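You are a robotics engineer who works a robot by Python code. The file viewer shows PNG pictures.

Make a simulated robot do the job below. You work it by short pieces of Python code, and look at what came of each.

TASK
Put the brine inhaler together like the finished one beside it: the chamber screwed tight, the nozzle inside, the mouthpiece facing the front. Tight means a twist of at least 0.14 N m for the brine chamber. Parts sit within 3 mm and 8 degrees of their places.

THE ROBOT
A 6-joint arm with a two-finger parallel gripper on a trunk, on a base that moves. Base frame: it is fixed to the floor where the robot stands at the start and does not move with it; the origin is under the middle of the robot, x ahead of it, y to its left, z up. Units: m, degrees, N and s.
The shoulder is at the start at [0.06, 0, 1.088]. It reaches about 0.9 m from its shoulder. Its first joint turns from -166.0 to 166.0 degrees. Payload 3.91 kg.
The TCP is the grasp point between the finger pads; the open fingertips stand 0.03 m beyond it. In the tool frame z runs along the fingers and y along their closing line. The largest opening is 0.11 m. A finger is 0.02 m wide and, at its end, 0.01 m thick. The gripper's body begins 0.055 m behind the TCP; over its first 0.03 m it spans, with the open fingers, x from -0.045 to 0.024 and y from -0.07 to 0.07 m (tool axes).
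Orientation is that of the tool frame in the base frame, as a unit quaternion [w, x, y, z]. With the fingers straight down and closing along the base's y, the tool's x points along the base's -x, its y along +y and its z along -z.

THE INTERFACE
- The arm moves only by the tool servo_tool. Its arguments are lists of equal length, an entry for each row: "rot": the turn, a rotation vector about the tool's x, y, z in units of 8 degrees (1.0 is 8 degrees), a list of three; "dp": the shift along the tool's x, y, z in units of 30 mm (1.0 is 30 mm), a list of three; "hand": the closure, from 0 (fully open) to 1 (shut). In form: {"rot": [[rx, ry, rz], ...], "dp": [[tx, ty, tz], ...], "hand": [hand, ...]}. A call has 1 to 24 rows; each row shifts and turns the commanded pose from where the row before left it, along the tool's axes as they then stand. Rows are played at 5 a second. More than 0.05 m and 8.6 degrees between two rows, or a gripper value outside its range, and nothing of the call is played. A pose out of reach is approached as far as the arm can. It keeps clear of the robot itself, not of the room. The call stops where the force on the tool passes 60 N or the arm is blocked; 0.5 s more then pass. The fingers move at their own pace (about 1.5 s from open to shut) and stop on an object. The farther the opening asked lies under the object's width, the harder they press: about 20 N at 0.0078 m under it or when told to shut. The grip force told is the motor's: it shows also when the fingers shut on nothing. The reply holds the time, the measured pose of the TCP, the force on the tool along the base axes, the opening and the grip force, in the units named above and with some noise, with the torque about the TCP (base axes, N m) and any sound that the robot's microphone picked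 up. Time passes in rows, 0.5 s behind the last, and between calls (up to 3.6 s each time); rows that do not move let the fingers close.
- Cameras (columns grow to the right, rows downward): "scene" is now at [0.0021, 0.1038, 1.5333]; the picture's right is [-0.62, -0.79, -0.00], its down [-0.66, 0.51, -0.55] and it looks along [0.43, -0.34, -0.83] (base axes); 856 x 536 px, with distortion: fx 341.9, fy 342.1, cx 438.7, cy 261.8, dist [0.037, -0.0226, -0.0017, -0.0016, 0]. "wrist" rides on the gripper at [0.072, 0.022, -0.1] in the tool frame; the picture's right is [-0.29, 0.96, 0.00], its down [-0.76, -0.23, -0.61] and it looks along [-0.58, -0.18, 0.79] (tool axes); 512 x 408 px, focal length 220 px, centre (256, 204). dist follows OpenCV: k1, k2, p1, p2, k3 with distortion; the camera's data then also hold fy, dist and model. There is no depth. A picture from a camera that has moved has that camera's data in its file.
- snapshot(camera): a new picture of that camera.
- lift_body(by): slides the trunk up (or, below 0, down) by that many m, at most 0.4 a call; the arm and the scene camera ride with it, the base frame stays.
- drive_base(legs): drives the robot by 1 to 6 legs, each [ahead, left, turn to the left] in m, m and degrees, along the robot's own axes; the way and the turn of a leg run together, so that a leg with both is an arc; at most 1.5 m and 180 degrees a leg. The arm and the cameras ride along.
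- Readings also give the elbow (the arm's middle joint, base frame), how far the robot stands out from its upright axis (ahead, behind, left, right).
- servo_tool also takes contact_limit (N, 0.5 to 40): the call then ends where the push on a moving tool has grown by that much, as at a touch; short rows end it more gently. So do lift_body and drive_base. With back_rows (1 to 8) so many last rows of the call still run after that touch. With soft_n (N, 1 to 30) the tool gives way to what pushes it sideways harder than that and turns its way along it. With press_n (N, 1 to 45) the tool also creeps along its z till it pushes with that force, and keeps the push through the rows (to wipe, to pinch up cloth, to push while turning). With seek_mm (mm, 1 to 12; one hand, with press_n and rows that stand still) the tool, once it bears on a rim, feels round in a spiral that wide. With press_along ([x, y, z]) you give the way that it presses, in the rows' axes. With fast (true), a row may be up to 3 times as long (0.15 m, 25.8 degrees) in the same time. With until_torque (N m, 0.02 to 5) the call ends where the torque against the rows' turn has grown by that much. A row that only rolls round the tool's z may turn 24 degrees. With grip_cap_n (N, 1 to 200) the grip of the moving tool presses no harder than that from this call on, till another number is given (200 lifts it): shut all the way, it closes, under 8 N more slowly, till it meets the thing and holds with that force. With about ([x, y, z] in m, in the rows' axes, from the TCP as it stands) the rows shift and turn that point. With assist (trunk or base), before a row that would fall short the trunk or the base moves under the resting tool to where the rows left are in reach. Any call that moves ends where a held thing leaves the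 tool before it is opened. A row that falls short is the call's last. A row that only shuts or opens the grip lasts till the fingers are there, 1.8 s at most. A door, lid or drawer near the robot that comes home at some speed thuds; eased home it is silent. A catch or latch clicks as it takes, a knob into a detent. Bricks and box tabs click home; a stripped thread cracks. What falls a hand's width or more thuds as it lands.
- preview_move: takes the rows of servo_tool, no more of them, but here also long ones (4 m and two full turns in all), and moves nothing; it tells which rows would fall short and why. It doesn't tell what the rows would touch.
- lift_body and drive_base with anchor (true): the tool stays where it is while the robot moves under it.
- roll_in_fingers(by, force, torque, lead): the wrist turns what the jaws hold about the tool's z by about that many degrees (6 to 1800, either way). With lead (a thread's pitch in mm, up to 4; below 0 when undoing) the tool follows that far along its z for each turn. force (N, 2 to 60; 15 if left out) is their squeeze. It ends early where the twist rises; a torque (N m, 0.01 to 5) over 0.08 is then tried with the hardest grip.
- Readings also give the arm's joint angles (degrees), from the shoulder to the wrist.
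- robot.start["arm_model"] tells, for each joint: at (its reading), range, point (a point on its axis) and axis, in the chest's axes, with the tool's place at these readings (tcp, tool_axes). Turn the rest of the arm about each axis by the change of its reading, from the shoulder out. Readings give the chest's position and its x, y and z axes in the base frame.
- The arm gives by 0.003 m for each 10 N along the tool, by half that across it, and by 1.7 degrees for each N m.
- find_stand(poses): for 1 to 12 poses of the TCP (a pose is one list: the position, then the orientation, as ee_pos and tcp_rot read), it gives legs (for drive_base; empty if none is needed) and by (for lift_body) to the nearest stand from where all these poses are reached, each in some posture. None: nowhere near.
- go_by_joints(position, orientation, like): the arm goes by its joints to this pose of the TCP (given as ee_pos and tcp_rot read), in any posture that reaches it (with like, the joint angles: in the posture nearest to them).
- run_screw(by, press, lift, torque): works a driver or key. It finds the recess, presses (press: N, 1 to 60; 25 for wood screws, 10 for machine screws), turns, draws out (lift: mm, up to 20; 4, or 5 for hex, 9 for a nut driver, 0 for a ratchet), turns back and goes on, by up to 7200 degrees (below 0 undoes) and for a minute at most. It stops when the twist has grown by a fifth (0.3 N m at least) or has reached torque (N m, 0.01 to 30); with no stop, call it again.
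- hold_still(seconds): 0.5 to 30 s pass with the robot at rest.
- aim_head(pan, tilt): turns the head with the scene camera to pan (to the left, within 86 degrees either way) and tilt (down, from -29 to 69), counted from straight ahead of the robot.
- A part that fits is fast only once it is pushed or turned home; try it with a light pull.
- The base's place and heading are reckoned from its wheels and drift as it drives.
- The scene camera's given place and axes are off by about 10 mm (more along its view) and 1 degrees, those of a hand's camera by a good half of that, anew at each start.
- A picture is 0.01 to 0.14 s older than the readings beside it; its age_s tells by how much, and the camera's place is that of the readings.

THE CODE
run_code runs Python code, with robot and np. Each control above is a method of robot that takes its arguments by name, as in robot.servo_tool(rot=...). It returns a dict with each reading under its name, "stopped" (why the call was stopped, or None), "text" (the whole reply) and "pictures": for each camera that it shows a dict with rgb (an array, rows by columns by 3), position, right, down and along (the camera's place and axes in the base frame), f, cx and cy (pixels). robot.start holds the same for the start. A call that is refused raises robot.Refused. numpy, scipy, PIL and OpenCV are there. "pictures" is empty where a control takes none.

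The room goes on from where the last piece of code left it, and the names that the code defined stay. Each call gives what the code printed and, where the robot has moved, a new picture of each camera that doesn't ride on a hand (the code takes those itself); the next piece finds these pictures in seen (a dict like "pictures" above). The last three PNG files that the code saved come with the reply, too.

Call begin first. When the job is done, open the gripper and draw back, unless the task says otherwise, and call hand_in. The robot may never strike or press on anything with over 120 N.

Request:
begin()

```text
The code runs in /workdir/runs/start0.
time_s: 0.0
ee_pos: [0.2222, -0.3722, 1.1161]
tcp_rot: [-0.001, -0.001, 1.0, 0.0]
wrist_force: [0.7, -0.1, 0.6]
wrist_torque: [0.02, 0.01, -0.02]
opening: 0.1099
gripper_force: 0.0
joint angles: [66.3, 19.2, 0.0, 86.5, 0.0, 74.3, -66.3]
elbow: [0.0967, -0.0832, 1.4448]
trunk travel left (down, up): [-0.528, 0.062]
robot x, y, heading: [0.0026, 0.0003, 0.0]
stands out: [0.296, 0.296, 0.296, 0.443]
chest position: [-0.0005, -0.0003, 1.0889]
chest axes: [[1.0, 0.0, 0.0], [0.0, 1.0, 0.0003], [0.0, -0.0003, 1.0]]
head pan, tilt: [-38.0, 56.6]
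at 0 s; pictures: scene
```

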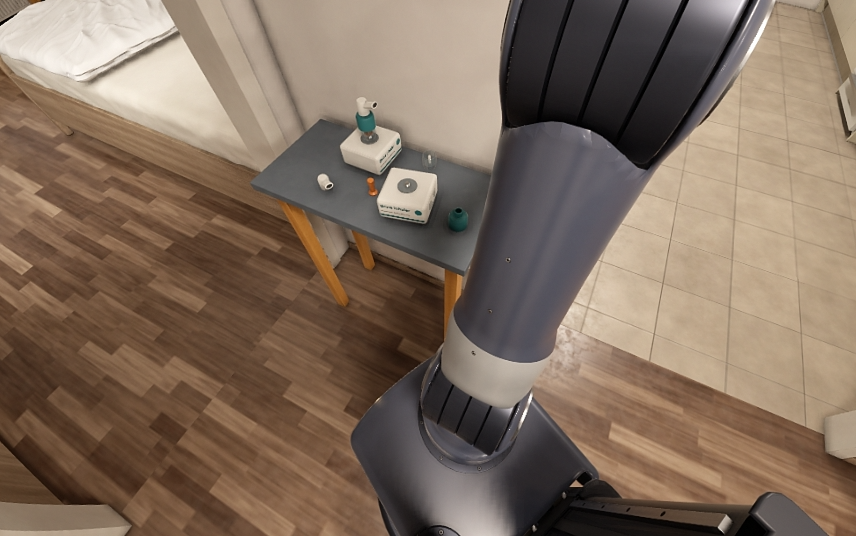

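```python
import numpy as np, cv2
from PIL import Image
print({k:v for k,v in robot.start.items() if k not in ('pictures',)})
p=robot.start['pictures']['scene']
print({k:v for k,v in p.items() if k!='rgb'})
im=Image.fromarray(p['rgb']).crop((240,80,520,290)).resize((1400,1050),Image.LANCZOS); im.save('a.png')
r=robot.snapshot(camera='wrist')
w=r['pictures']['wrist']
print({k:v for k,v in w.items() if k!='rgb'})
Image.fromarray(w['rgb']).resize((1024,816),Image.LANCZOS).save('b.png')
```

```text
{'stopped': None, 'text': 'time_s: 0.0\nee_pos: [0.2222, -0.3722, 1.1161]\ntcp_rot: [-0.001, -0.001, 1.0, 0.0]\nwrist_force: [0.7, -0.1, 0.6]\nwrist_torque: [0.02, 0.01, -0.02]\nopening: 0.1099\ngripper_force: 0.0\njoint angles: [66.3, 19.2, 0.0, 86.5, 0.0, 74.3, -66.3]\nelbow: [0.0967, -0.0832, 1.4448]\ntrunk travel left (down, up): [-0.528, 0.062]\nrobot x, y, heading: [0.0026, 0.0003, 0.0]\nstands out: [0.296, 0.296, 0.296, 0.443]\nchest position: [-0.0005, -0.0003, 1.0889]\nchest axes: [[1.0, 0.0, 0.0], [0.0, 1.0, 0.0003], [0.0, -0.0003, 1.0]]\nhead pan, tilt: [-38.0, 56.6]', 'time_s': 0.0, 'ee_pos': [0.2222, -0.3722, 1.1161], 'tcp_rot': [-0.001, -0.001, 1.0, 0.0], 'wrist_force': [0.7, -0.1, 0.6], 'wrist_torque': [0.02, 0.01, -0.02], 'opening': 0.1099, 'gripper_force': 0.0, 'joint angles': [66.3, 19.2, 0.0, 86.5, 0.0, 74.3, -66.3], 'elbow': [0.0967, -0.0832, 1.4448], 'trunk travel left (down, up)': [-0.528, 0.062], 'robot x, y, heading': [0.0026, 0.0003, 0.0], 'stands out': [0.296, 0.296, 0.296, 0.443], 'chest position': [-0.0005, -0.0003, 1.0889], 'chest axes': [[1.0, 0.0, 0.0], [0.0, 1.0, 0.0003], [0.0, -0.0003, 1.0]], 'head pan, tilt': [-38.0, 56.6], 'arm_model': {'at': [66.35, 19.18, 0.0, 86.54, 0.0, 74.28, -66.34], 'range': [[-164.0, 164.0], [-84.0, 118.0], [0.0, 0.0], [2.0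, 152.0], [-164.0, 164.0], [-115.0, 115.0], [-172.0, 172.0]], 'point': [[0.06, 0.0003, -0.1655], [0.06, 0.0003, 0.0002], [0.0743, -0.0325, 0.1033], [0.0966, -0.0832, 0.3538], [0.1348, -0.1705, 0.2959], [0.2231, -0.372, 0.234], [0.2231, -0.372, 0.164]], 'axis': [[0.0, -0.0003, -1.0], [0.916, 0.4012, -0.0001], [0.0, 0.0, 0.0], [0.916, 0.4012, -0.0001], [0.3862, -0.8818, -0.2706], [0.916, 0.4012, -0.0002], [0.0, -0.0004, -1.0]], 'slides': [False, False, False, False, False, False, False], 'tcp': [0.2231, -0.3721, 0.029], 'tool_axes': [[-1.0, 0.0001, 0.0], [0.0001, 1.0, -0.0004], [0.0, -0.0004, -1.0]]}}
{'position': array([0.0021, 0.1038, 1.5333]), 'right': array([-6.160e-01, -7.878e-01, -2.000e-04]), 'down': array([-0.6574,  0.5142, -0.5509]), 'along': array([ 0.4341, -0.3392, -0.8346]), 'f': 341.9, 'cx': 438.7, 'cy': 261.8, 'fy': 342.1, 'dist': array([ 0.037 , -0.0226, -0.0017, -0.0016,  0.    ]), 'model': 'radial', 'age_s': 0.109}
{'position': array([ 0.1515, -0.3512,  1.2162]), 'right': array([0.2894, 0.9572, 0.0011]), 'down': array([ 0.7595, -0.2302,  0.6084]), 'along': array([ 0.5826, -0.1752, -0.7936]), 'f': 220.4, 'cx': 256.0, 'cy': 204.0, 'age_s': 0.105}
at 0 s; pictures: a.png, b.png
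```

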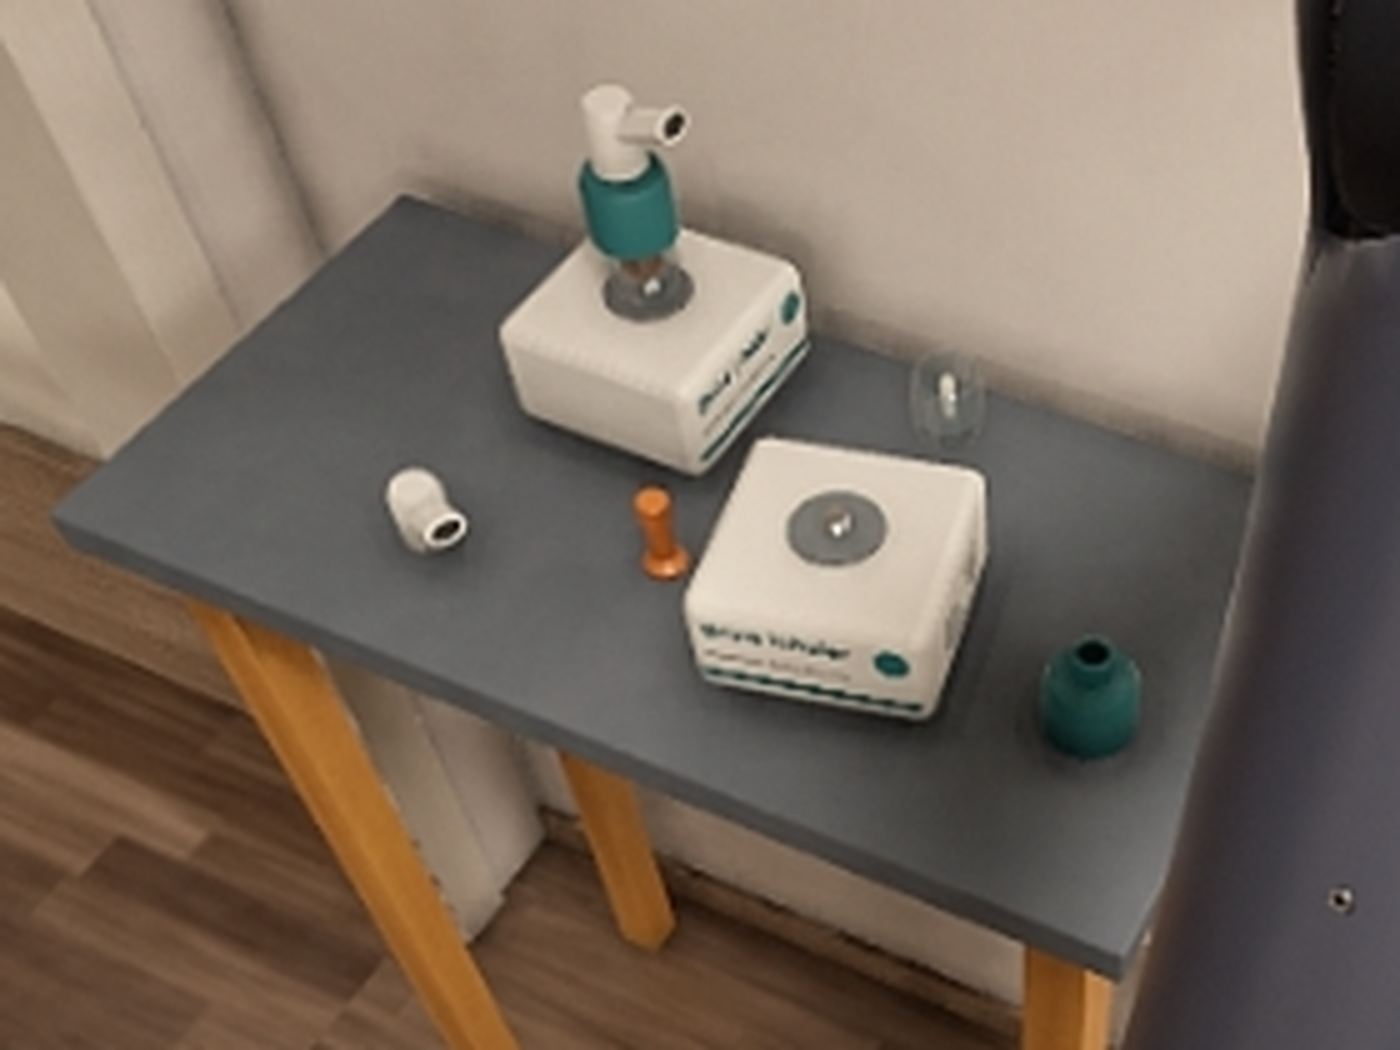

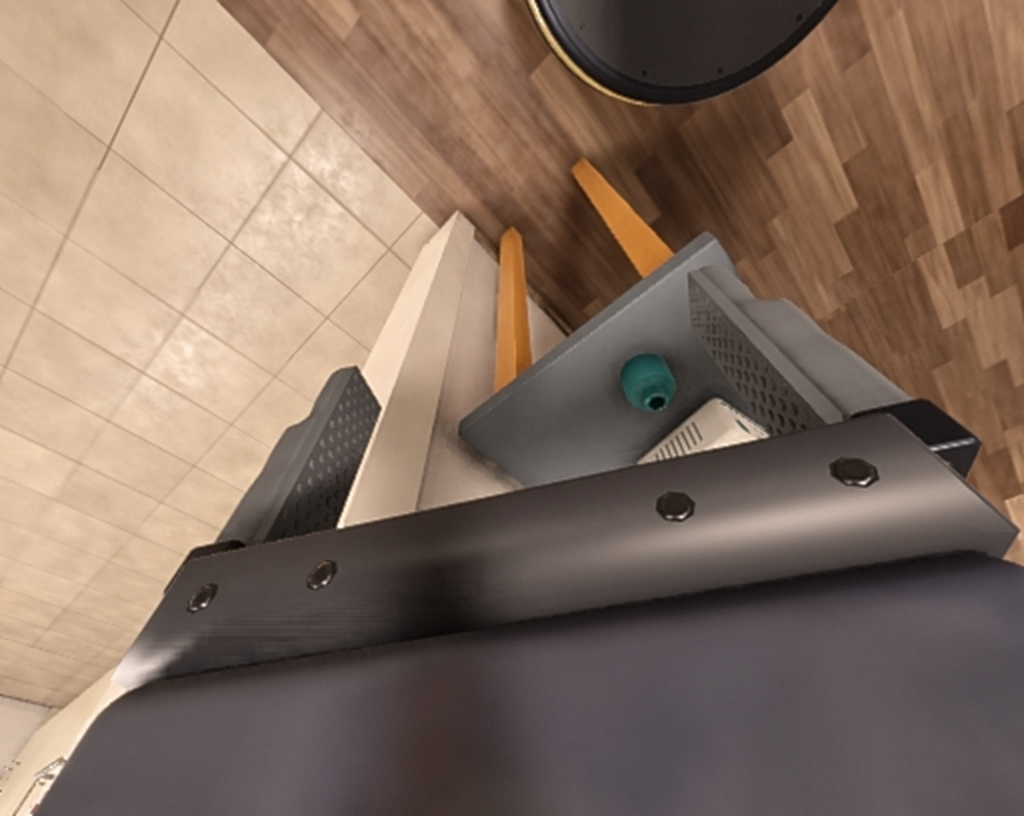

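```python
from scipy.spatial.transform import Rotation as Rot
def ray(p,u,v):
    f=p['f']; fy=p.get('fy',f)
    if 'dist' in p and p['dist'] is not None:
        K=np.array([[f,0,p['cx']],[0,fy,p['cy']],[0,0,1]])
        x,y=cv2.undistortPoints(np.array([[[u,v]]],float),K,np.array(p['dist'],float))[0,0]
    else:
        x,y=(u-p['cx'])/f,(v-p['cy'])/fy
    d=np.array(p['right'])*x+np.array(p['down'])*y+np.array(p['along'])
    return np.array(p['position']),d/np.linalg.norm(d)
def onz(p,u,v,z):
    o,d=ray(p,u,v); return o+d*(z-o[2])/d[2]
def tri(obs):
    A=np.zeros((3,3));b=np.zeros(3);rs=[]
    for p,u,v in obs:
        o,d=ray(p,u,v);M=np.eye(3)-np.outer(d,d);A+=M;b+=M@o;rs.append((o,M))
    X=np.linalg.solve(A,b)
    return X,[float(np.linalg.norm(M@(X-o))) for o,M in rs]
def proj(p,X):
    X=np.atleast_2d(X)-np.array(p['position'])
    c=np.stack([X@np.array(p['right']),X@np.array(p['down']),X@np.array(p['along'])],1)
    f=p['f']; fy=p.get('fy',f)
    K=np.array([[f,0,p['cx']],[0,fy,p['cy']],[0,0,1]])
    d=np.array(p['dist'],float) if p.get('dist') is not None else np.zeros(5)
    return cv2.projectPoints(c,np.zeros(3),np.zeros(3),K,d)[0][:,0]
np.set_printoptions(precision=4,suppress=True)
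S0=p;W0=w
def sc(x,y): return 240+x/5-0.5,80+y/5-0.5
print('teal top',tri([(S0,*sc(1093,652)),(W0,656/2,402/2)]))
print('corner',tri([(S0,*sc(1120,955)),(W0,707/2,233/2)]))
for z in (0.72,):
  for n,(x,y) in dict(c1=(1120,955),c2=(52,515),c3=(405,195),mouth=(425,540),noz=(665,565),cup=(945,425),teal=(1090,725)).items():
    print(n,onz(S0,*sc(x,y),z))
```

```text
teal top (array([ 0.4296, -0.2933,  0.8854]), [0.0022629924475641547, 0.002262992447564127])
corner (array([ 0.3131, -0.2194,  0.8167]), [0.003390953221623334, 0.0033909532216233338])
c1 [ 0.3593 -0.2635  0.72  ]
c2 [1.0576 0.0723 0.72  ]
c3 [ 1.2307 -0.2756  0.72  ]
mouth [ 0.8881 -0.1108  0.72  ]
noz [ 0.7725 -0.2234  0.72  ]
cup [ 0.7673 -0.4493  0.72  ]
teal [ 0.4975 -0.3566  0.72  ]
at 0 s; pictures: none, as the robot has not moved
```

```python
for z in (0.82,):
  for n,(x,y) in dict(c1=(1120,955),c2=(52,515),c3=(405,195),wall=(1250,475),mouth=(425,540),noz=(665,565),cup=(945,425),teal=(1090,725),b1=(700,690),b2=(930,720),f1=(700,475),f2=(515,415),f3=(808,355)).items():
    print(n,onz(S0,*sc(x,y),z))
for z in (0.88,0.89,0.9):
    print(z,onz(S0,*sc(838,527),z),onz(S0,*sc(648,292),z))
print(robot.start['arm_model'])
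```

```text
c1 [ 0.3153 -0.2184  0.82  ]
c2 [0.9278 0.0762 0.82  ]
c3 [ 1.0797 -0.229   0.82  ]
wall [ 0.5257 -0.4986  0.82  ]
mouth [ 0.7792 -0.0844  0.82  ]
noz [ 0.6778 -0.1832  0.82  ]
cup [ 0.6732 -0.3813  0.82  ]
teal [ 0.4366 -0.3     0.82  ]
b1 [ 0.5863 -0.1481  0.82  ]
b2 [ 0.4924 -0.2342  0.82  ]
f1 [ 0.728  -0.2392  0.82  ]
f2 [ 0.8414 -0.1784  0.82  ]
f3 [ 0.7779 -0.352   0.82  ]
0.88 [ 0.5882 -0.247   0.88  ] [ 0.8174 -0.2707  0.88  ]
0.89 [ 0.5792 -0.2416  0.89  ] [ 0.8049 -0.2649  0.89  ]
0.9 [ 0.5703 -0.2362  0.9   ] [ 0.7924 -0.2592  0.9   ]
{'at': [66.35, 19.18, 0.0, 86.54, 0.0, 74.28, -66.34], 'range': [[-164.0, 164.0], [-84.0, 118.0], [0.0, 0.0], [2.0, 152.0], [-164.0, 164.0], [-115.0, 115.0], [-172.0, 172.0]], 'point': [[0.06, 0.0003, -0.1655], [0.06, 0.0003, 0.0002], [0.0743, -0.0325, 0.1033], [0.0966, -0.0832, 0.3538], [0.1348, -0.1705, 0.2959], [0.2231, -0.372, 0.234], [0.2231, -0.372, 0.164]], 'axis': [[0.0, -0.0003, -1.0], [0.916, 0.4012, -0.0001], [0.0, 0.0, 0.0], [0.916, 0.4012, -0.0001], [0.3862, -0.8818, -0.2706], [0.916, 0.4012, -0.0002], [0.0, -0.0004, -1.0]], 'slides': [False, False, False, False, False, False, False], 'tcp': [0.2231, -0.3721, 0.029], 'tool_axes': [[-1.0, 0.0001, 0.0], [0.0001, 1.0, -0.0004], [0.0, -0.0004, -1.0]]}
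at 0 s; pictures: none, as the robot has not moved
```

```python
ims=[]
for pan,tilt in ((20,50),(80,50)):
    r=robot.aim_head(pan=pan,tilt=tilt)
    s=robot.snapshot(camera='scene')['pictures']['scene']
    ims.append(s)
    Image.fromarray(s['rgb']).save(f'h{pan}.png')
print(r['text'])
r=robot.aim_head(pan=-20,tilt=50)
```

```text
time_s: 3.4
ee_pos: [0.2221, -0.3721, 1.1161]
tcp_rot: [-0.001, -0.001, 1.0, 0.0]
wrist_force: [0.7, 0.7, -0.3]
wrist_torque: [0.0, 0.02, -0.02]
opening: 0.1099
gripper_force: 0.2
joint angles: [66.3, 19.2, 0.0, 86.5, 0.0, 74.3, -66.3]
elbow: [0.0967, -0.0832, 1.4448]
trunk travel left (down, up): [-0.528, 0.062]
robot x, y, heading: [0.0026, 0.0003, 0.0]
stands out: [0.296, 0.296, 0.296, 0.443]
chest position: [-0.0005, -0.0003, 1.0889]
chest axes: [[1.0, 0.0, 0.0], [0.0, 1.0, 0.0003], [0.0, -0.0003, 1.0]]
head pan, tilt: [79.9, 50.0]
at 6 s; pictures: scene, h20.png, h80.png
```

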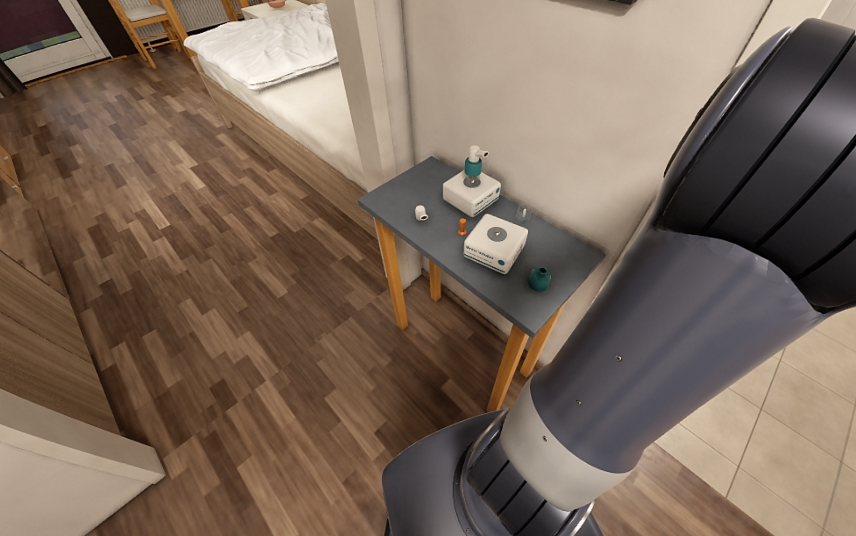

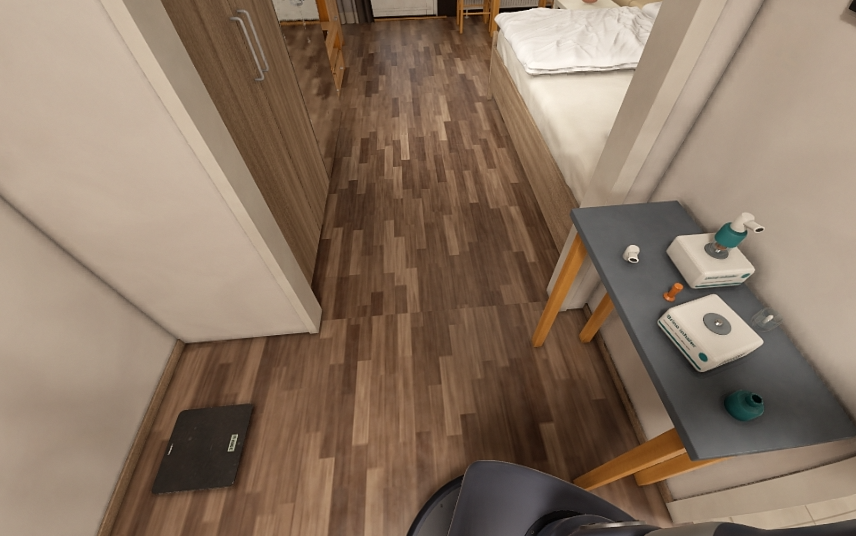

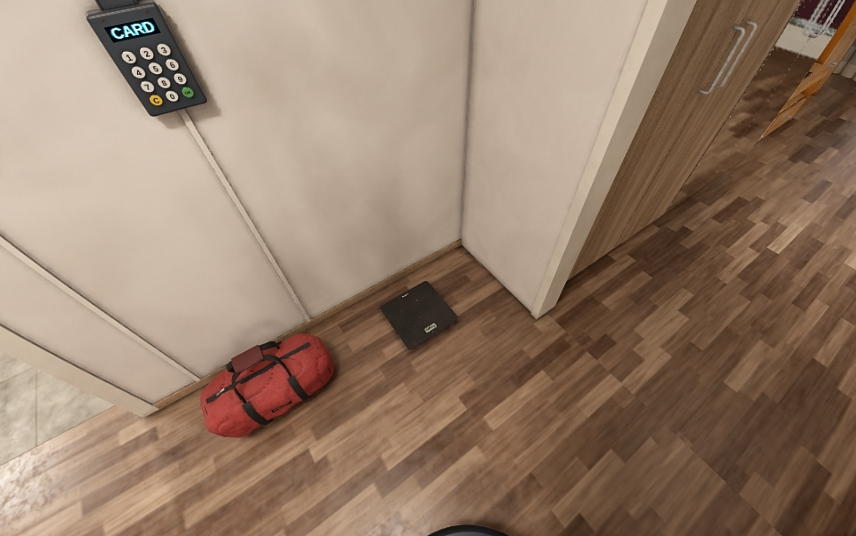

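```python
for n,(u,v) in dict(scale1=(253,405),scale2=(235,485),wallcorner=(320,332),leg1=(537,345),leg2=(578,485)).items():
    print(n,onz(ims[0],u,v,0))
for n,(u,v) in dict(bag=(335,370),bag2=(230,437),scale=(411,350),sc2=(458,318)).items():
    print(n,onz(ims[1],u,v,0))
S1=seen['scene']
# table corners by three views
print(tri([(S0,*sc(52,515)),(S1,359,200),(ims[0],571,209)]))
```

```text
scale1 [0.2051 1.1013 0.    ]
scale2 [-0.0569  0.9691  0.    ]
wallcorner [0.6046 1.0256 0.    ]
leg1 [ 0.9039 -0.0074  0.    ]
leg2 [ 0.3826 -0.2477  0.    ]
bag [-0.4052  0.9527  0.    ]
bag2 [-0.8179  0.7425  0.    ]
scale [-0.0472  0.9885  0.    ]
sc2 [0.214  1.1218 0.    ]
(array([0.8972, 0.0752, 0.8459]), [0.0026795615915565633, 0.003981544940531096, 0.004773184010870276])
at 6 s; pictures: none, as the robot has not moved
```

```python
r=robot.drive_base(legs=[[0.10,0.20,0],[0.23,0.07,0],[0,0,-64]])
print(r['text'])
r=robot.aim_head(pan=-8,tilt=52)
```

```text
time_s: 11.4
ee_pos: [0.0893, -0.0956, 1.1166]
tcp_rot: [0.0, 0.532, 0.847, 0.0]
wrist_force: [-0.3, 1.1, 0.7]
wrist_torque: [0.01, -0.01, 0.01]
opening: 0.1099
gripper_force: 0.0
joint angles: [66.3, 19.2, 0.0, 86.5, 0.0, 74.3, -66.3]
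elbow: [0.2955, 0.1411, 1.4409]
trunk travel left (down, up): [-0.528, 0.062]
robot x, y, heading: [0.3287, 0.268, -64.2]
stands out: [0.296, 0.296, 0.296, 0.443]
chest position: [0.3273, 0.2661, 1.0876]
chest axes: [[0.4344, -0.9007, 0.0], [0.9007, 0.4344, 0.0002], [-0.0002, -0.0001, 1.0]]
head pan, tilt: [-19.9, 50.0]
at 13 s; pictures: scene
```

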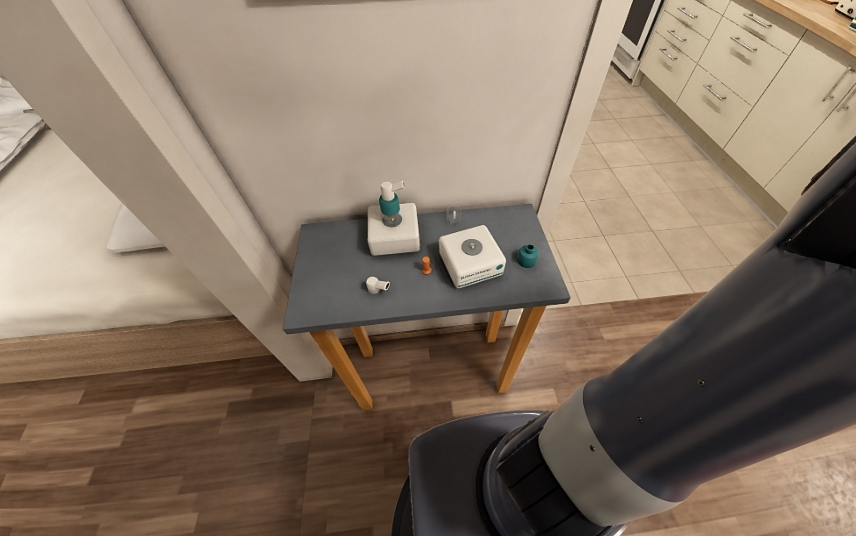

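```python
S2=seen['scene']
def crop(p,box,s,name):
    im=Image.fromarray(p['rgb']).crop(box); im=im.resize((int(im.width*s),int(im.height*s)),Image.BICUBIC); im.save(name); return im
crop(S2,(340,160,560,320),6,'a.png')
print({k:v for k,v in S2.items() if k!='rgb'})
```

```text
{'position': array([0.4645, 0.3067, 1.5399]), 'right': array([-0.9517, -0.307 , -0.0003]), 'down': array([-0.2416,  0.7495, -0.6163]), 'along': array([ 0.1894, -0.5864, -0.7875]), 'f': 341.9, 'cx': 438.7, 'cy': 261.8, 'fy': 342.1, 'dist': array([ 0.037 , -0.0226, -0.0017, -0.0016,  0.    ]), 'model': 'radial', 'age_s': 0.097}
at 13 s; pictures: a.png
```

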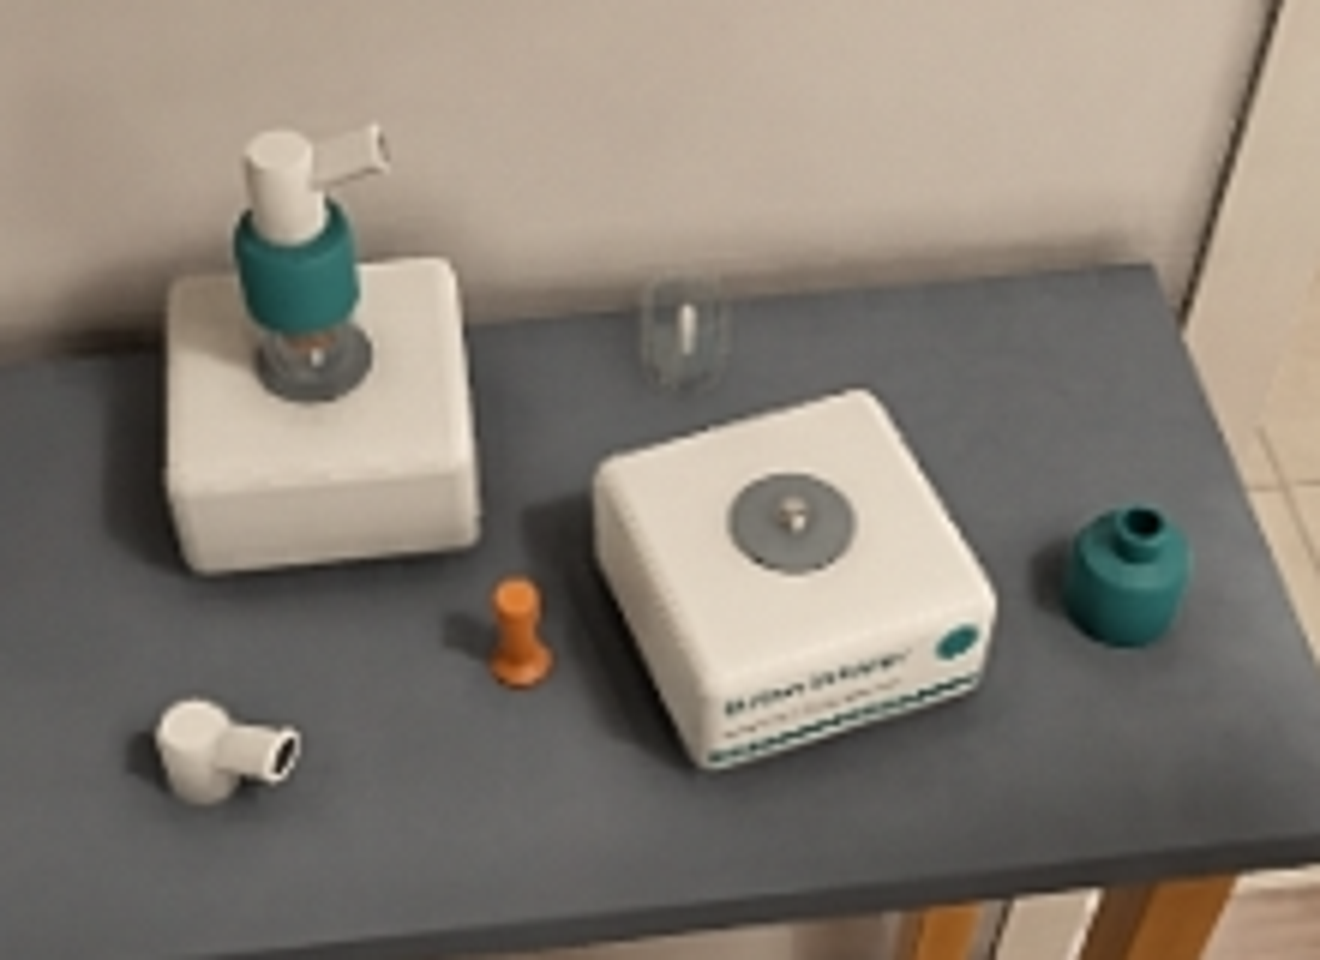

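```python
def s2(x,y): return 340+x/6-0.5,160+y/6-0.5
pts=dict(teal=((1093,652),(1145,520)),noz=((652,500),(516,594)),mouth=((411,487),(195,724)),spig=((838,515),(792,507)),disc=((838,528),(792,523)),fintop=((607,100),(279,151)),cupstem=((946,376),(686,308)),c=((1120,955),((570-340)*6,(297-160)*6)))
for n,(a,b) in pts.items():
    print(n,tri([(S0,*sc(*a)),(S2,*s2(*b))]))
def q2R(q): return Rot.from_quat([q[1],q[2],q[3],q[0]]).as_matrix()
def R2q(R):
    q=Rot.from_matrix(R).as_quat(); return [float(q[3]),float(q[0]),float(q[1]),float(q[2])]
ST={'r':r,'hand':0.0}
def upd(r):
    ST['r']=r; return r
def pose():
    r=ST['r']; return np.array(r['ee_pos']),q2R(r['tcp_rot'])
def Rdown(yaw,tilt=0):
    # yaw: heading (deg) in which the camera looks; tool x points opposite. tilt>0: fingers lean toward heading
    R=Rot.from_euler('z',yaw,degrees=True).as_matrix()@Rot.from_euler('y',-tilt,degrees=True).as_matrix()@np.diag([-1.,1,-1])
    return R
def rows_to(P,R,P0=None,R0=None,step=0.03,astep=7.5):
    if P0 is None: P0,R0=pose()
    P=np.array(P,float)
    rv=Rot.from_matrix(R0.T@R).as_rotvec()
    n=int(max(1,np.ceil(np.linalg.norm(P-P0)/step),np.ceil(np.degrees(np.linalg.norm(rv))/astep)))
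    rot=[];dp=[]
    for i in range(n):
        Ri=R0@Rot.from_rotvec(rv*i/n).as_matrix()
        dp.append((Ri.T@(P-P0)/n/0.03).tolist()); rot.append((np.degrees(rv)/n/8).tolist())
    return rot,dp
def brief(r):
    return f"t={r['time_s']} pos={r['ee_pos']} q={r['tcp_rot']} F={r['wrist_force']} T={r['wrist_torque']} op={r['opening']} gf={r['gripper_force']} J={r['joint angles']} stop={r['stopped']}"
def move(P,R=None,hand=None,step=0.03,astep=7.5,quiet=False,settle=0,**kw):
    if R is None: R=pose()[1]
    if hand is None: hand=ST['hand']
    ST['hand']=hand
    rot,dp=rows_to(P,R,step=step,astep=astep)
    rot+= [[0,0,0]]*settle; dp+=[[0,0,0]]*settle
    for i in range(0,len(rot),24):
        r=upd(robot.servo_tool(rot=rot[i:i+24],dp=dp[i:i+24],hand=[hand]*len(rot[i:i+24]),**kw))
        if r['stopped']: break
    if not quiet or r['stopped']: print(brief(r))
    return r
def snap(cam='wrist'):
    r=robot.snapshot(camera=cam); p=r['pictures'][cam]
    if 'ee_pos' in r:
        p['ee']=np.array(r['ee_pos']); p['R']=q2R(r['tcp_rot'])
    return p
r=robot.snapshot(camera='wrist'); print(r.keys())
Fw=np.array([0.4344,-0.9007,0]);Lf=np.array([0.9007,0.4344,0]);Z=np.array([0,0,1.]);H=-64.2
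```

```text
teal (array([ 0.4192, -0.2821,  0.9043]), [0.0006607651940499723, 0.0006607651940501074])
noz (array([ 0.6533, -0.174 ,  0.8934]), [0.0004648703790740387, 0.0004648703790741513])
mouth (array([ 0.7541, -0.0824,  0.8812]), [0.0012649938922504316, 0.001264993892250497])
spig (array([ 0.5549, -0.2275,  0.9243]), [0.0005137980727715315, 0.0005137980727715349])
disc (array([ 0.5539, -0.226 ,  0.9169]), [0.0007172186773837174, 0.0007172186773837838])
fintop (array([ 0.7699, -0.2478,  1.0311]), [7.305035953632117e-05, 7.305035953669108e-05])
cupstem (array([ 0.635 , -0.3552,  0.8936]), [0.0007365954872111338, 0.0007365954872112081])
c (array([ 0.3032, -0.2056,  0.847 ]), [0.0006040196901350882, 0.0006040196901350983])
dict_keys(['stopped', 'text', 'taken', 'pictures'])
at 13 s; pictures: none, as the robot has not moved
```

```python
r=move([0.50,-0.12,1.12],Rdown(H),settle=1)
r=move([0.575,-0.235,1.06],Rdown(H),settle=1)
def wsnap(name=None,s=2.5):
    p=robot.snapshot(camera='wrist')['pictures']['wrist']
    p['ee'],p['R']=pose()
    if name: crop(p,(0,0,512,300),s,name)
    return p
W1=wsnap('a.png')
```

```text
t=16.5 pos=[0.4994, -0.1212, 1.1216] q=[0.0, 0.531, 0.847, 0.0] F=[-1.2, 0.6, 0.0] T=[0.0, 0.0, -0.01] op=0.1099 gf=0.1 J=[2.4, 12.5, 0.0, 93.8, 0.0, 73.7, -2.4] stop=None
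t=18.5 pos=[0.5745, -0.2358, 1.0599] q=[0.0, 0.531, 0.847, 0.0] F=[-0.2, 0.3, 1.0] T=[-0.02, 0.02, 0.03] op=0.1099 gf=0.0 J=[-0.4, 35.9, 0.0, 72.6, 0.0, 71.5, 0.4] stop=None
at 19 s; pictures: scene, a.png
```

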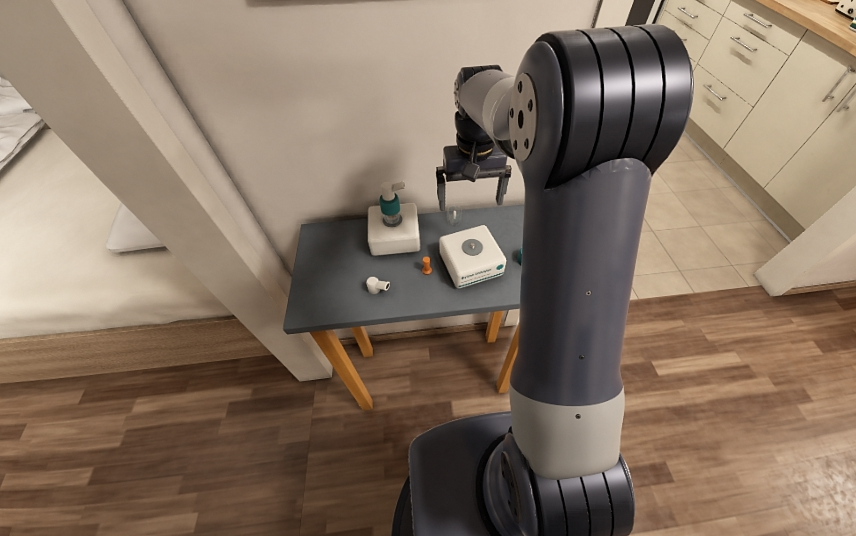

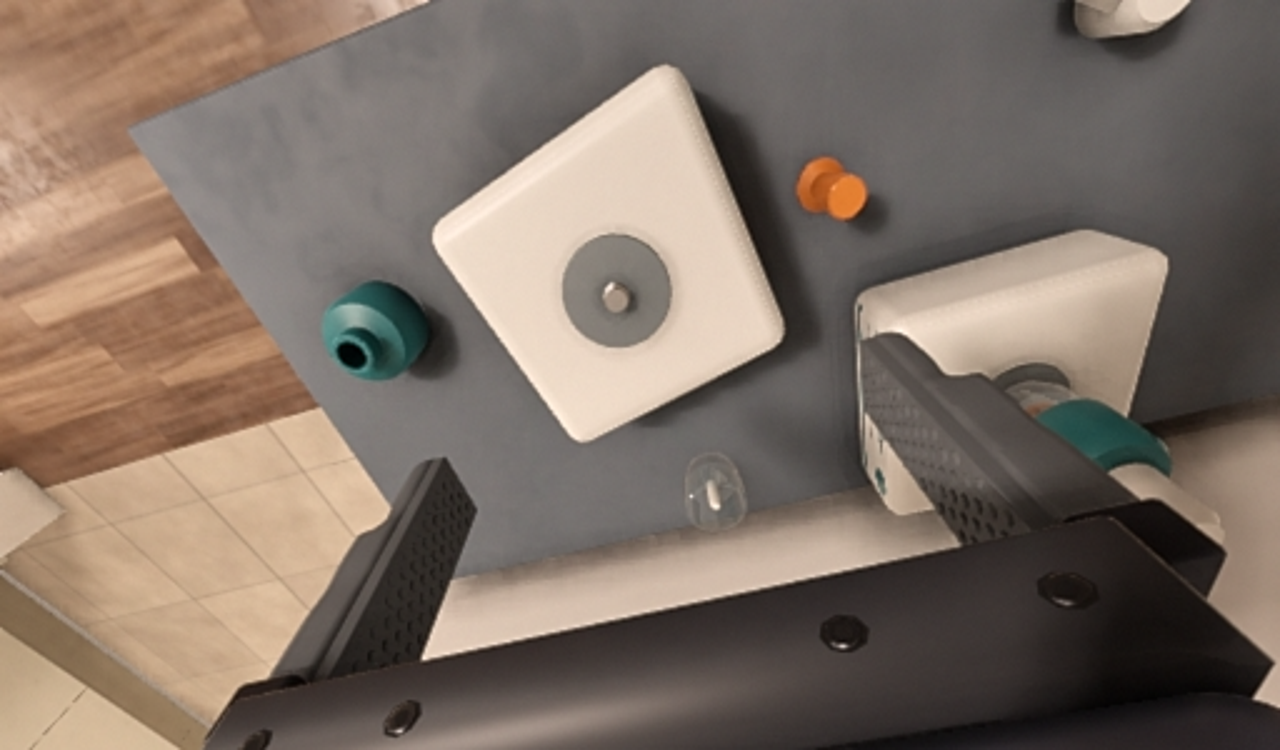

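```python
FIN=np.array([0.770,-0.248,0])
r=move(FIN-0.16*Fw+Z*1.08,Rdown(H,20))
r=move(FIN-0.075*Fw+Z*0.985,Rdown(H,45),settle=1,step=0.02)
W2=wsnap('a.png')
```

```text
t=21.0 pos=[0.6994, -0.1049, 1.0799] q=[0.144, 0.524, 0.834, -0.093] F=[-0.3, -0.5, -0.3] T=[-0.02, 0.0, 0.01] op=0.1099 gf=0.1 J=[-25.5, 22.4, 0.0, 91.5, -11.5, 48.8, 32.0] stop=None
t=23.6 pos=[0.7398, -0.1788, 0.9848] q=[0.328, 0.491, 0.781, -0.203] F=[0.0, 0.3, -0.6] T=[-0.03, 0.02, -0.04] op=0.1099 gf=0.1 J=[-25.1, 38.1, 0.0, 97.9, -85.4, 17.4, 103.6] stop=None
at 24 s; pictures: scene, a.png
```

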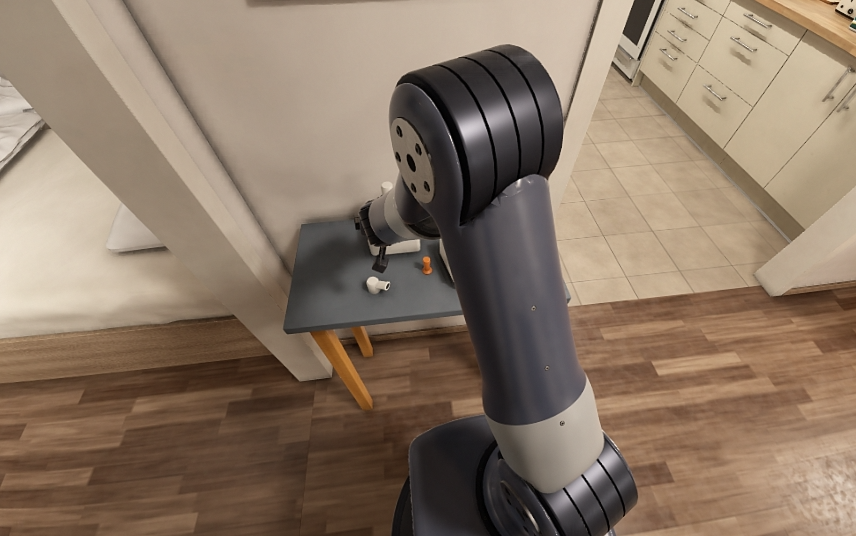

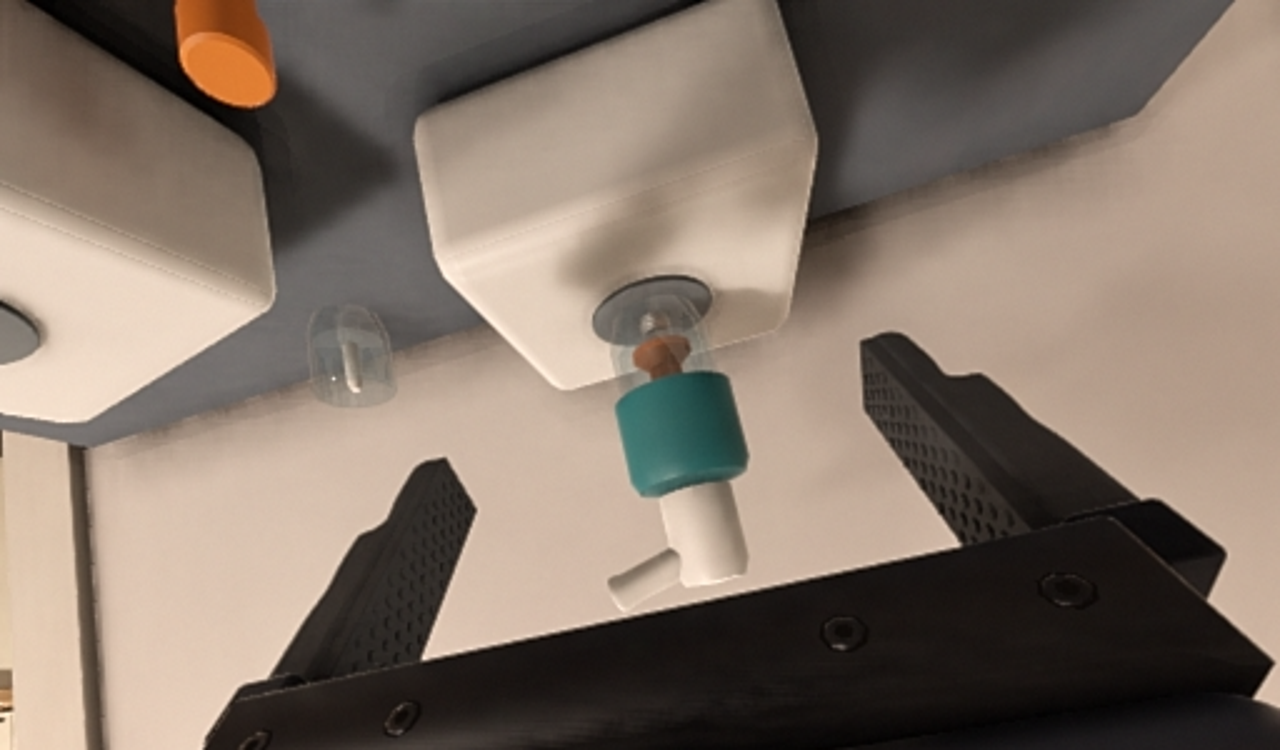

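```python
def wavg(n=4,name=None,s=2.5):
    ps=[robot.snapshot(camera='wrist')['pictures']['wrist'] for _ in range(n)]
    p=dict(ps[-1]); p['rgb']=np.mean([q['rgb'].astype(float) for q in ps],0).round().astype(np.uint8)
    for k in ('position','right','down','along'): p[k]=np.mean([q[k] for q in ps],0)
    p['ee'],p['R']=pose()
    if name: crop(p,(0,0,512,300),s,name)
    return p
def plane_view(p,O,U,V,ur,vr,res=0.0002,tick=0.01,gain=1.0):
    us=np.arange(ur[0],ur[1],res); vs=np.arange(vr[1],vr[0],-res)
    uu,vv=np.meshgrid(us,vs)
    X=np.array(O)[None]+uu.reshape(-1,1)*np.array(U)+vv.reshape(-1,1)*np.array(V)
    Xc=X-np.array(p['position'])
    c=np.stack([Xc@np.array(p['right']),Xc@np.array(p['down']),Xc@np.array(p['along'])],1)
    x=c[:,0]/c[:,2];y=c[:,1]/c[:,2]
    if p.get('dist') is not None:
        k1,k2,p1,p2,k3=p['dist'];r2=x*x+y*y;g=1+k1*r2+k2*r2*r2+k3*r2**3
        x,y=x*g+2*p1*x*y+p2*(r2+2*x*x),y*g+p1*(r2+2*y*y)+2*p2*x*y
    mx=(x*p['f']+p['cx']).reshape(uu.shape).astype(np.float32);my=(y*p.get('fy',p['f'])+p['cy']).reshape(uu.shape).astype(np.float32)
    im=cv2.remap(p['rgb'],mx,my,cv2.INTER_CUBIC)
    if gain!=1:
        m=np.median(im,axis=(0,1)); im=np.clip((im-m)*gain+128,0,255).astype(np.uint8)
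    im=np.ascontiguousarray(im)
    h,w=im.shape[:2]
    for t in np.arange(np.ceil(ur[0]/tick)*tick,ur[1],tick):
        xx=int(round((t-ur[0])/res)); cv2.line(im,(xx,h-12),(xx,h),(255,255,0),1); cv2.line(im,(xx,0),(xx,8),(255,255,0),1); cv2.putText(im,f"{t*1000:.0f}",(xx-10,h-15),0,0.4,(255,255,0),1)
    for t in np.arange(np.ceil(vr[0]/tick)*tick,vr[1],tick):
        yy=int(round((vr[1]-t)/res)); cv2.line(im,(0,yy),(10,yy),(255,255,0),1); cv2.line(im,(w-10,yy),(w,yy),(255,255,0),1); cv2.putText(im,f"{t*1000:.0f}",(12,yy+4),0,0.4,(255,255,0),1)
    return im
def side_view(p,C,zr,hw=0.04,**k):
    C=np.array([C[0],C[1],0.]); d=C-np.array(p['position']); d[2]=0; d/=np.linalg.norm(d)
    return plane_view(p,C,np.cross(d,Z),Z,(-hw,hw),zr,**k)
def top_view(p,C,z,hw=0.04,**k):
    return plane_view(p,[C[0],C[1],z],[1,0,0],[0,1,0],(-hw,hw),(-hw,hw),**k)
def save(name,*ims):
    h=max(i.shape[0] for i in ims)
    Image.fromarray(np.hstack([np.pad(i,((0,h-i.shape[0]),(0,4),(0,0))) for i in ims])).save(name)
W2=wavg()
CUP=np.array([0.635,-0.355,0])
save('a.png',side_view(W2,FIN,(0.89,1.05),hw=0.05,res=0.00018),side_view(W2,CUP,(0.82,0.93),res=0.00015,gain=2))
```

```text
at 24 s; pictures: a.png
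```

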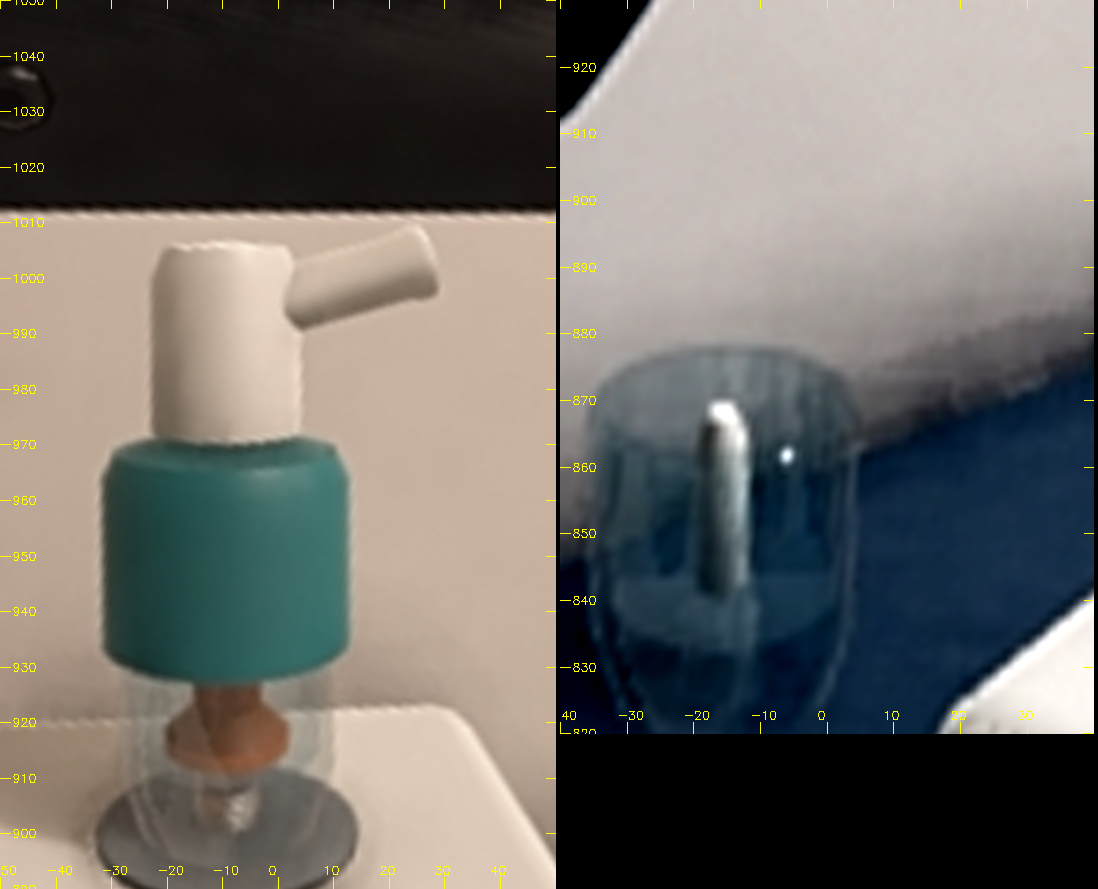

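```python
r=move(FIN-0.16*Fw+Z*1.08,Rdown(H,20),quiet=True)
SP=onz(W1,617/2.5,292/2.5,0.90); print(SP)
SP[2]=0
V=[W1,W2]
for yaw,z,off in ((H,1.06,(0,0)),(H+60,1.06,(0,0)),(H+110,1.06,(0,0)),(H+30,0.98,(0,0)),(H-30,0.98,(0,0)),(H-90,1.0,(0,0)),(H-60,1.08,(0,0))):
    r=move(SP+Z*z+Fw*off[0]+Lf*off[1],Rdown(yaw),settle=2)
    V.append(wavg(3))
def sheet(ps,name,s=1.3,cols=2):
    ims=[np.array(Image.fromarray(p['rgb'][:290]).resize((int(512*s),int(290*s)),Image.BICUBIC)) for p in ps]
    while len(ims)%cols: ims.append(np.zeros_like(ims[0]))
    Image.fromarray(np.vstack([np.hstack(ims[i:i+cols]) for i in range(0,len(ims),cols)])).save(name)
sheet(V[2:],'a.png')
```

```text
[ 0.563  -0.2357  0.9   ]
t=27.1 pos=[0.562, -0.2357, 1.0587] q=[-0.003, 0.533, 0.846, -0.001] F=[0.7, 0.0, -0.2] T=[-0.04, 0.0, 0.0] op=0.1099 gf=0.0 J=[1.0, 35.3, 0.0, 73.6, -0.3, 71.2, -0.7] stop=None
t=29.4 pos=[0.5613, -0.2356, 1.06] q=[0.0, 0.038, 0.999, -0.001] F=[1.1, 0.1, -0.4] T=[-0.02, 0.01, 0.0] op=0.1099 gf=0.1 J=[0.9, 35.1, 0.0, 73.7, 0.0, 71.0, -60.8] stop=None
t=31.3 pos=[0.5636, -0.2356, 1.0603] q=[0.001, -0.391, 0.92, 0.001] F=[0.3, -0.1, -0.3] T=[-0.01, 0.02, -0.01] op=0.1099 gf=0.1 J=[0.8, 35.3, 0.0, 73.4, 0.2, 71.2, -111.0] stop=None
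t=34.0 pos=[0.5626, -0.237, 0.9805] q=[0.003, 0.297, 0.955, -0.001] F=[0.5, 0.3, 0.2] T=[0.02, 0.0, 0.0] op=0.1099 gf=0.0 J=[1.0, 41.5, 0.0, 78.7, 0.2, 59.4, -30.7] stop=None
t=36.1 pos=[0.5628, -0.235, 0.9789] q=[-0.002, 0.733, 0.68, -0.001] F=[0.0, 0.0, -0.2] T=[0.03, 0.0, -0.02] op=0.1099 gf=0.1 J=[0.7, 41.6, 0.0, 78.7, -0.3, 59.9, 29.5] stop=None
t=38.2 pos=[0.5651, -0.2359, 1.001] q=[-0.002, 0.975, 0.223, 0.0] F=[-0.2, 0.0, -0.7] T=[0.01, -0.02, 0.0] op=0.1099 gf=0.2 J=[0.8, 39.8, 0.0, 77.5, 0.1, 62.9, 89.2] stop=None
t=39.7 pos=[0.5615, -0.2363, 1.0797] q=[0.002, 0.882, 0.471, 0.001] F=[-0.1, -0.6, -0.5] T=[0.02, 0.0, 0.01] op=0.1099 gf=0.1 J=[1.0, 33.9, 0.0, 72.2, 0.0, 73.7, 58.6] stop=None
at 40 s; pictures: scene, a.png
```

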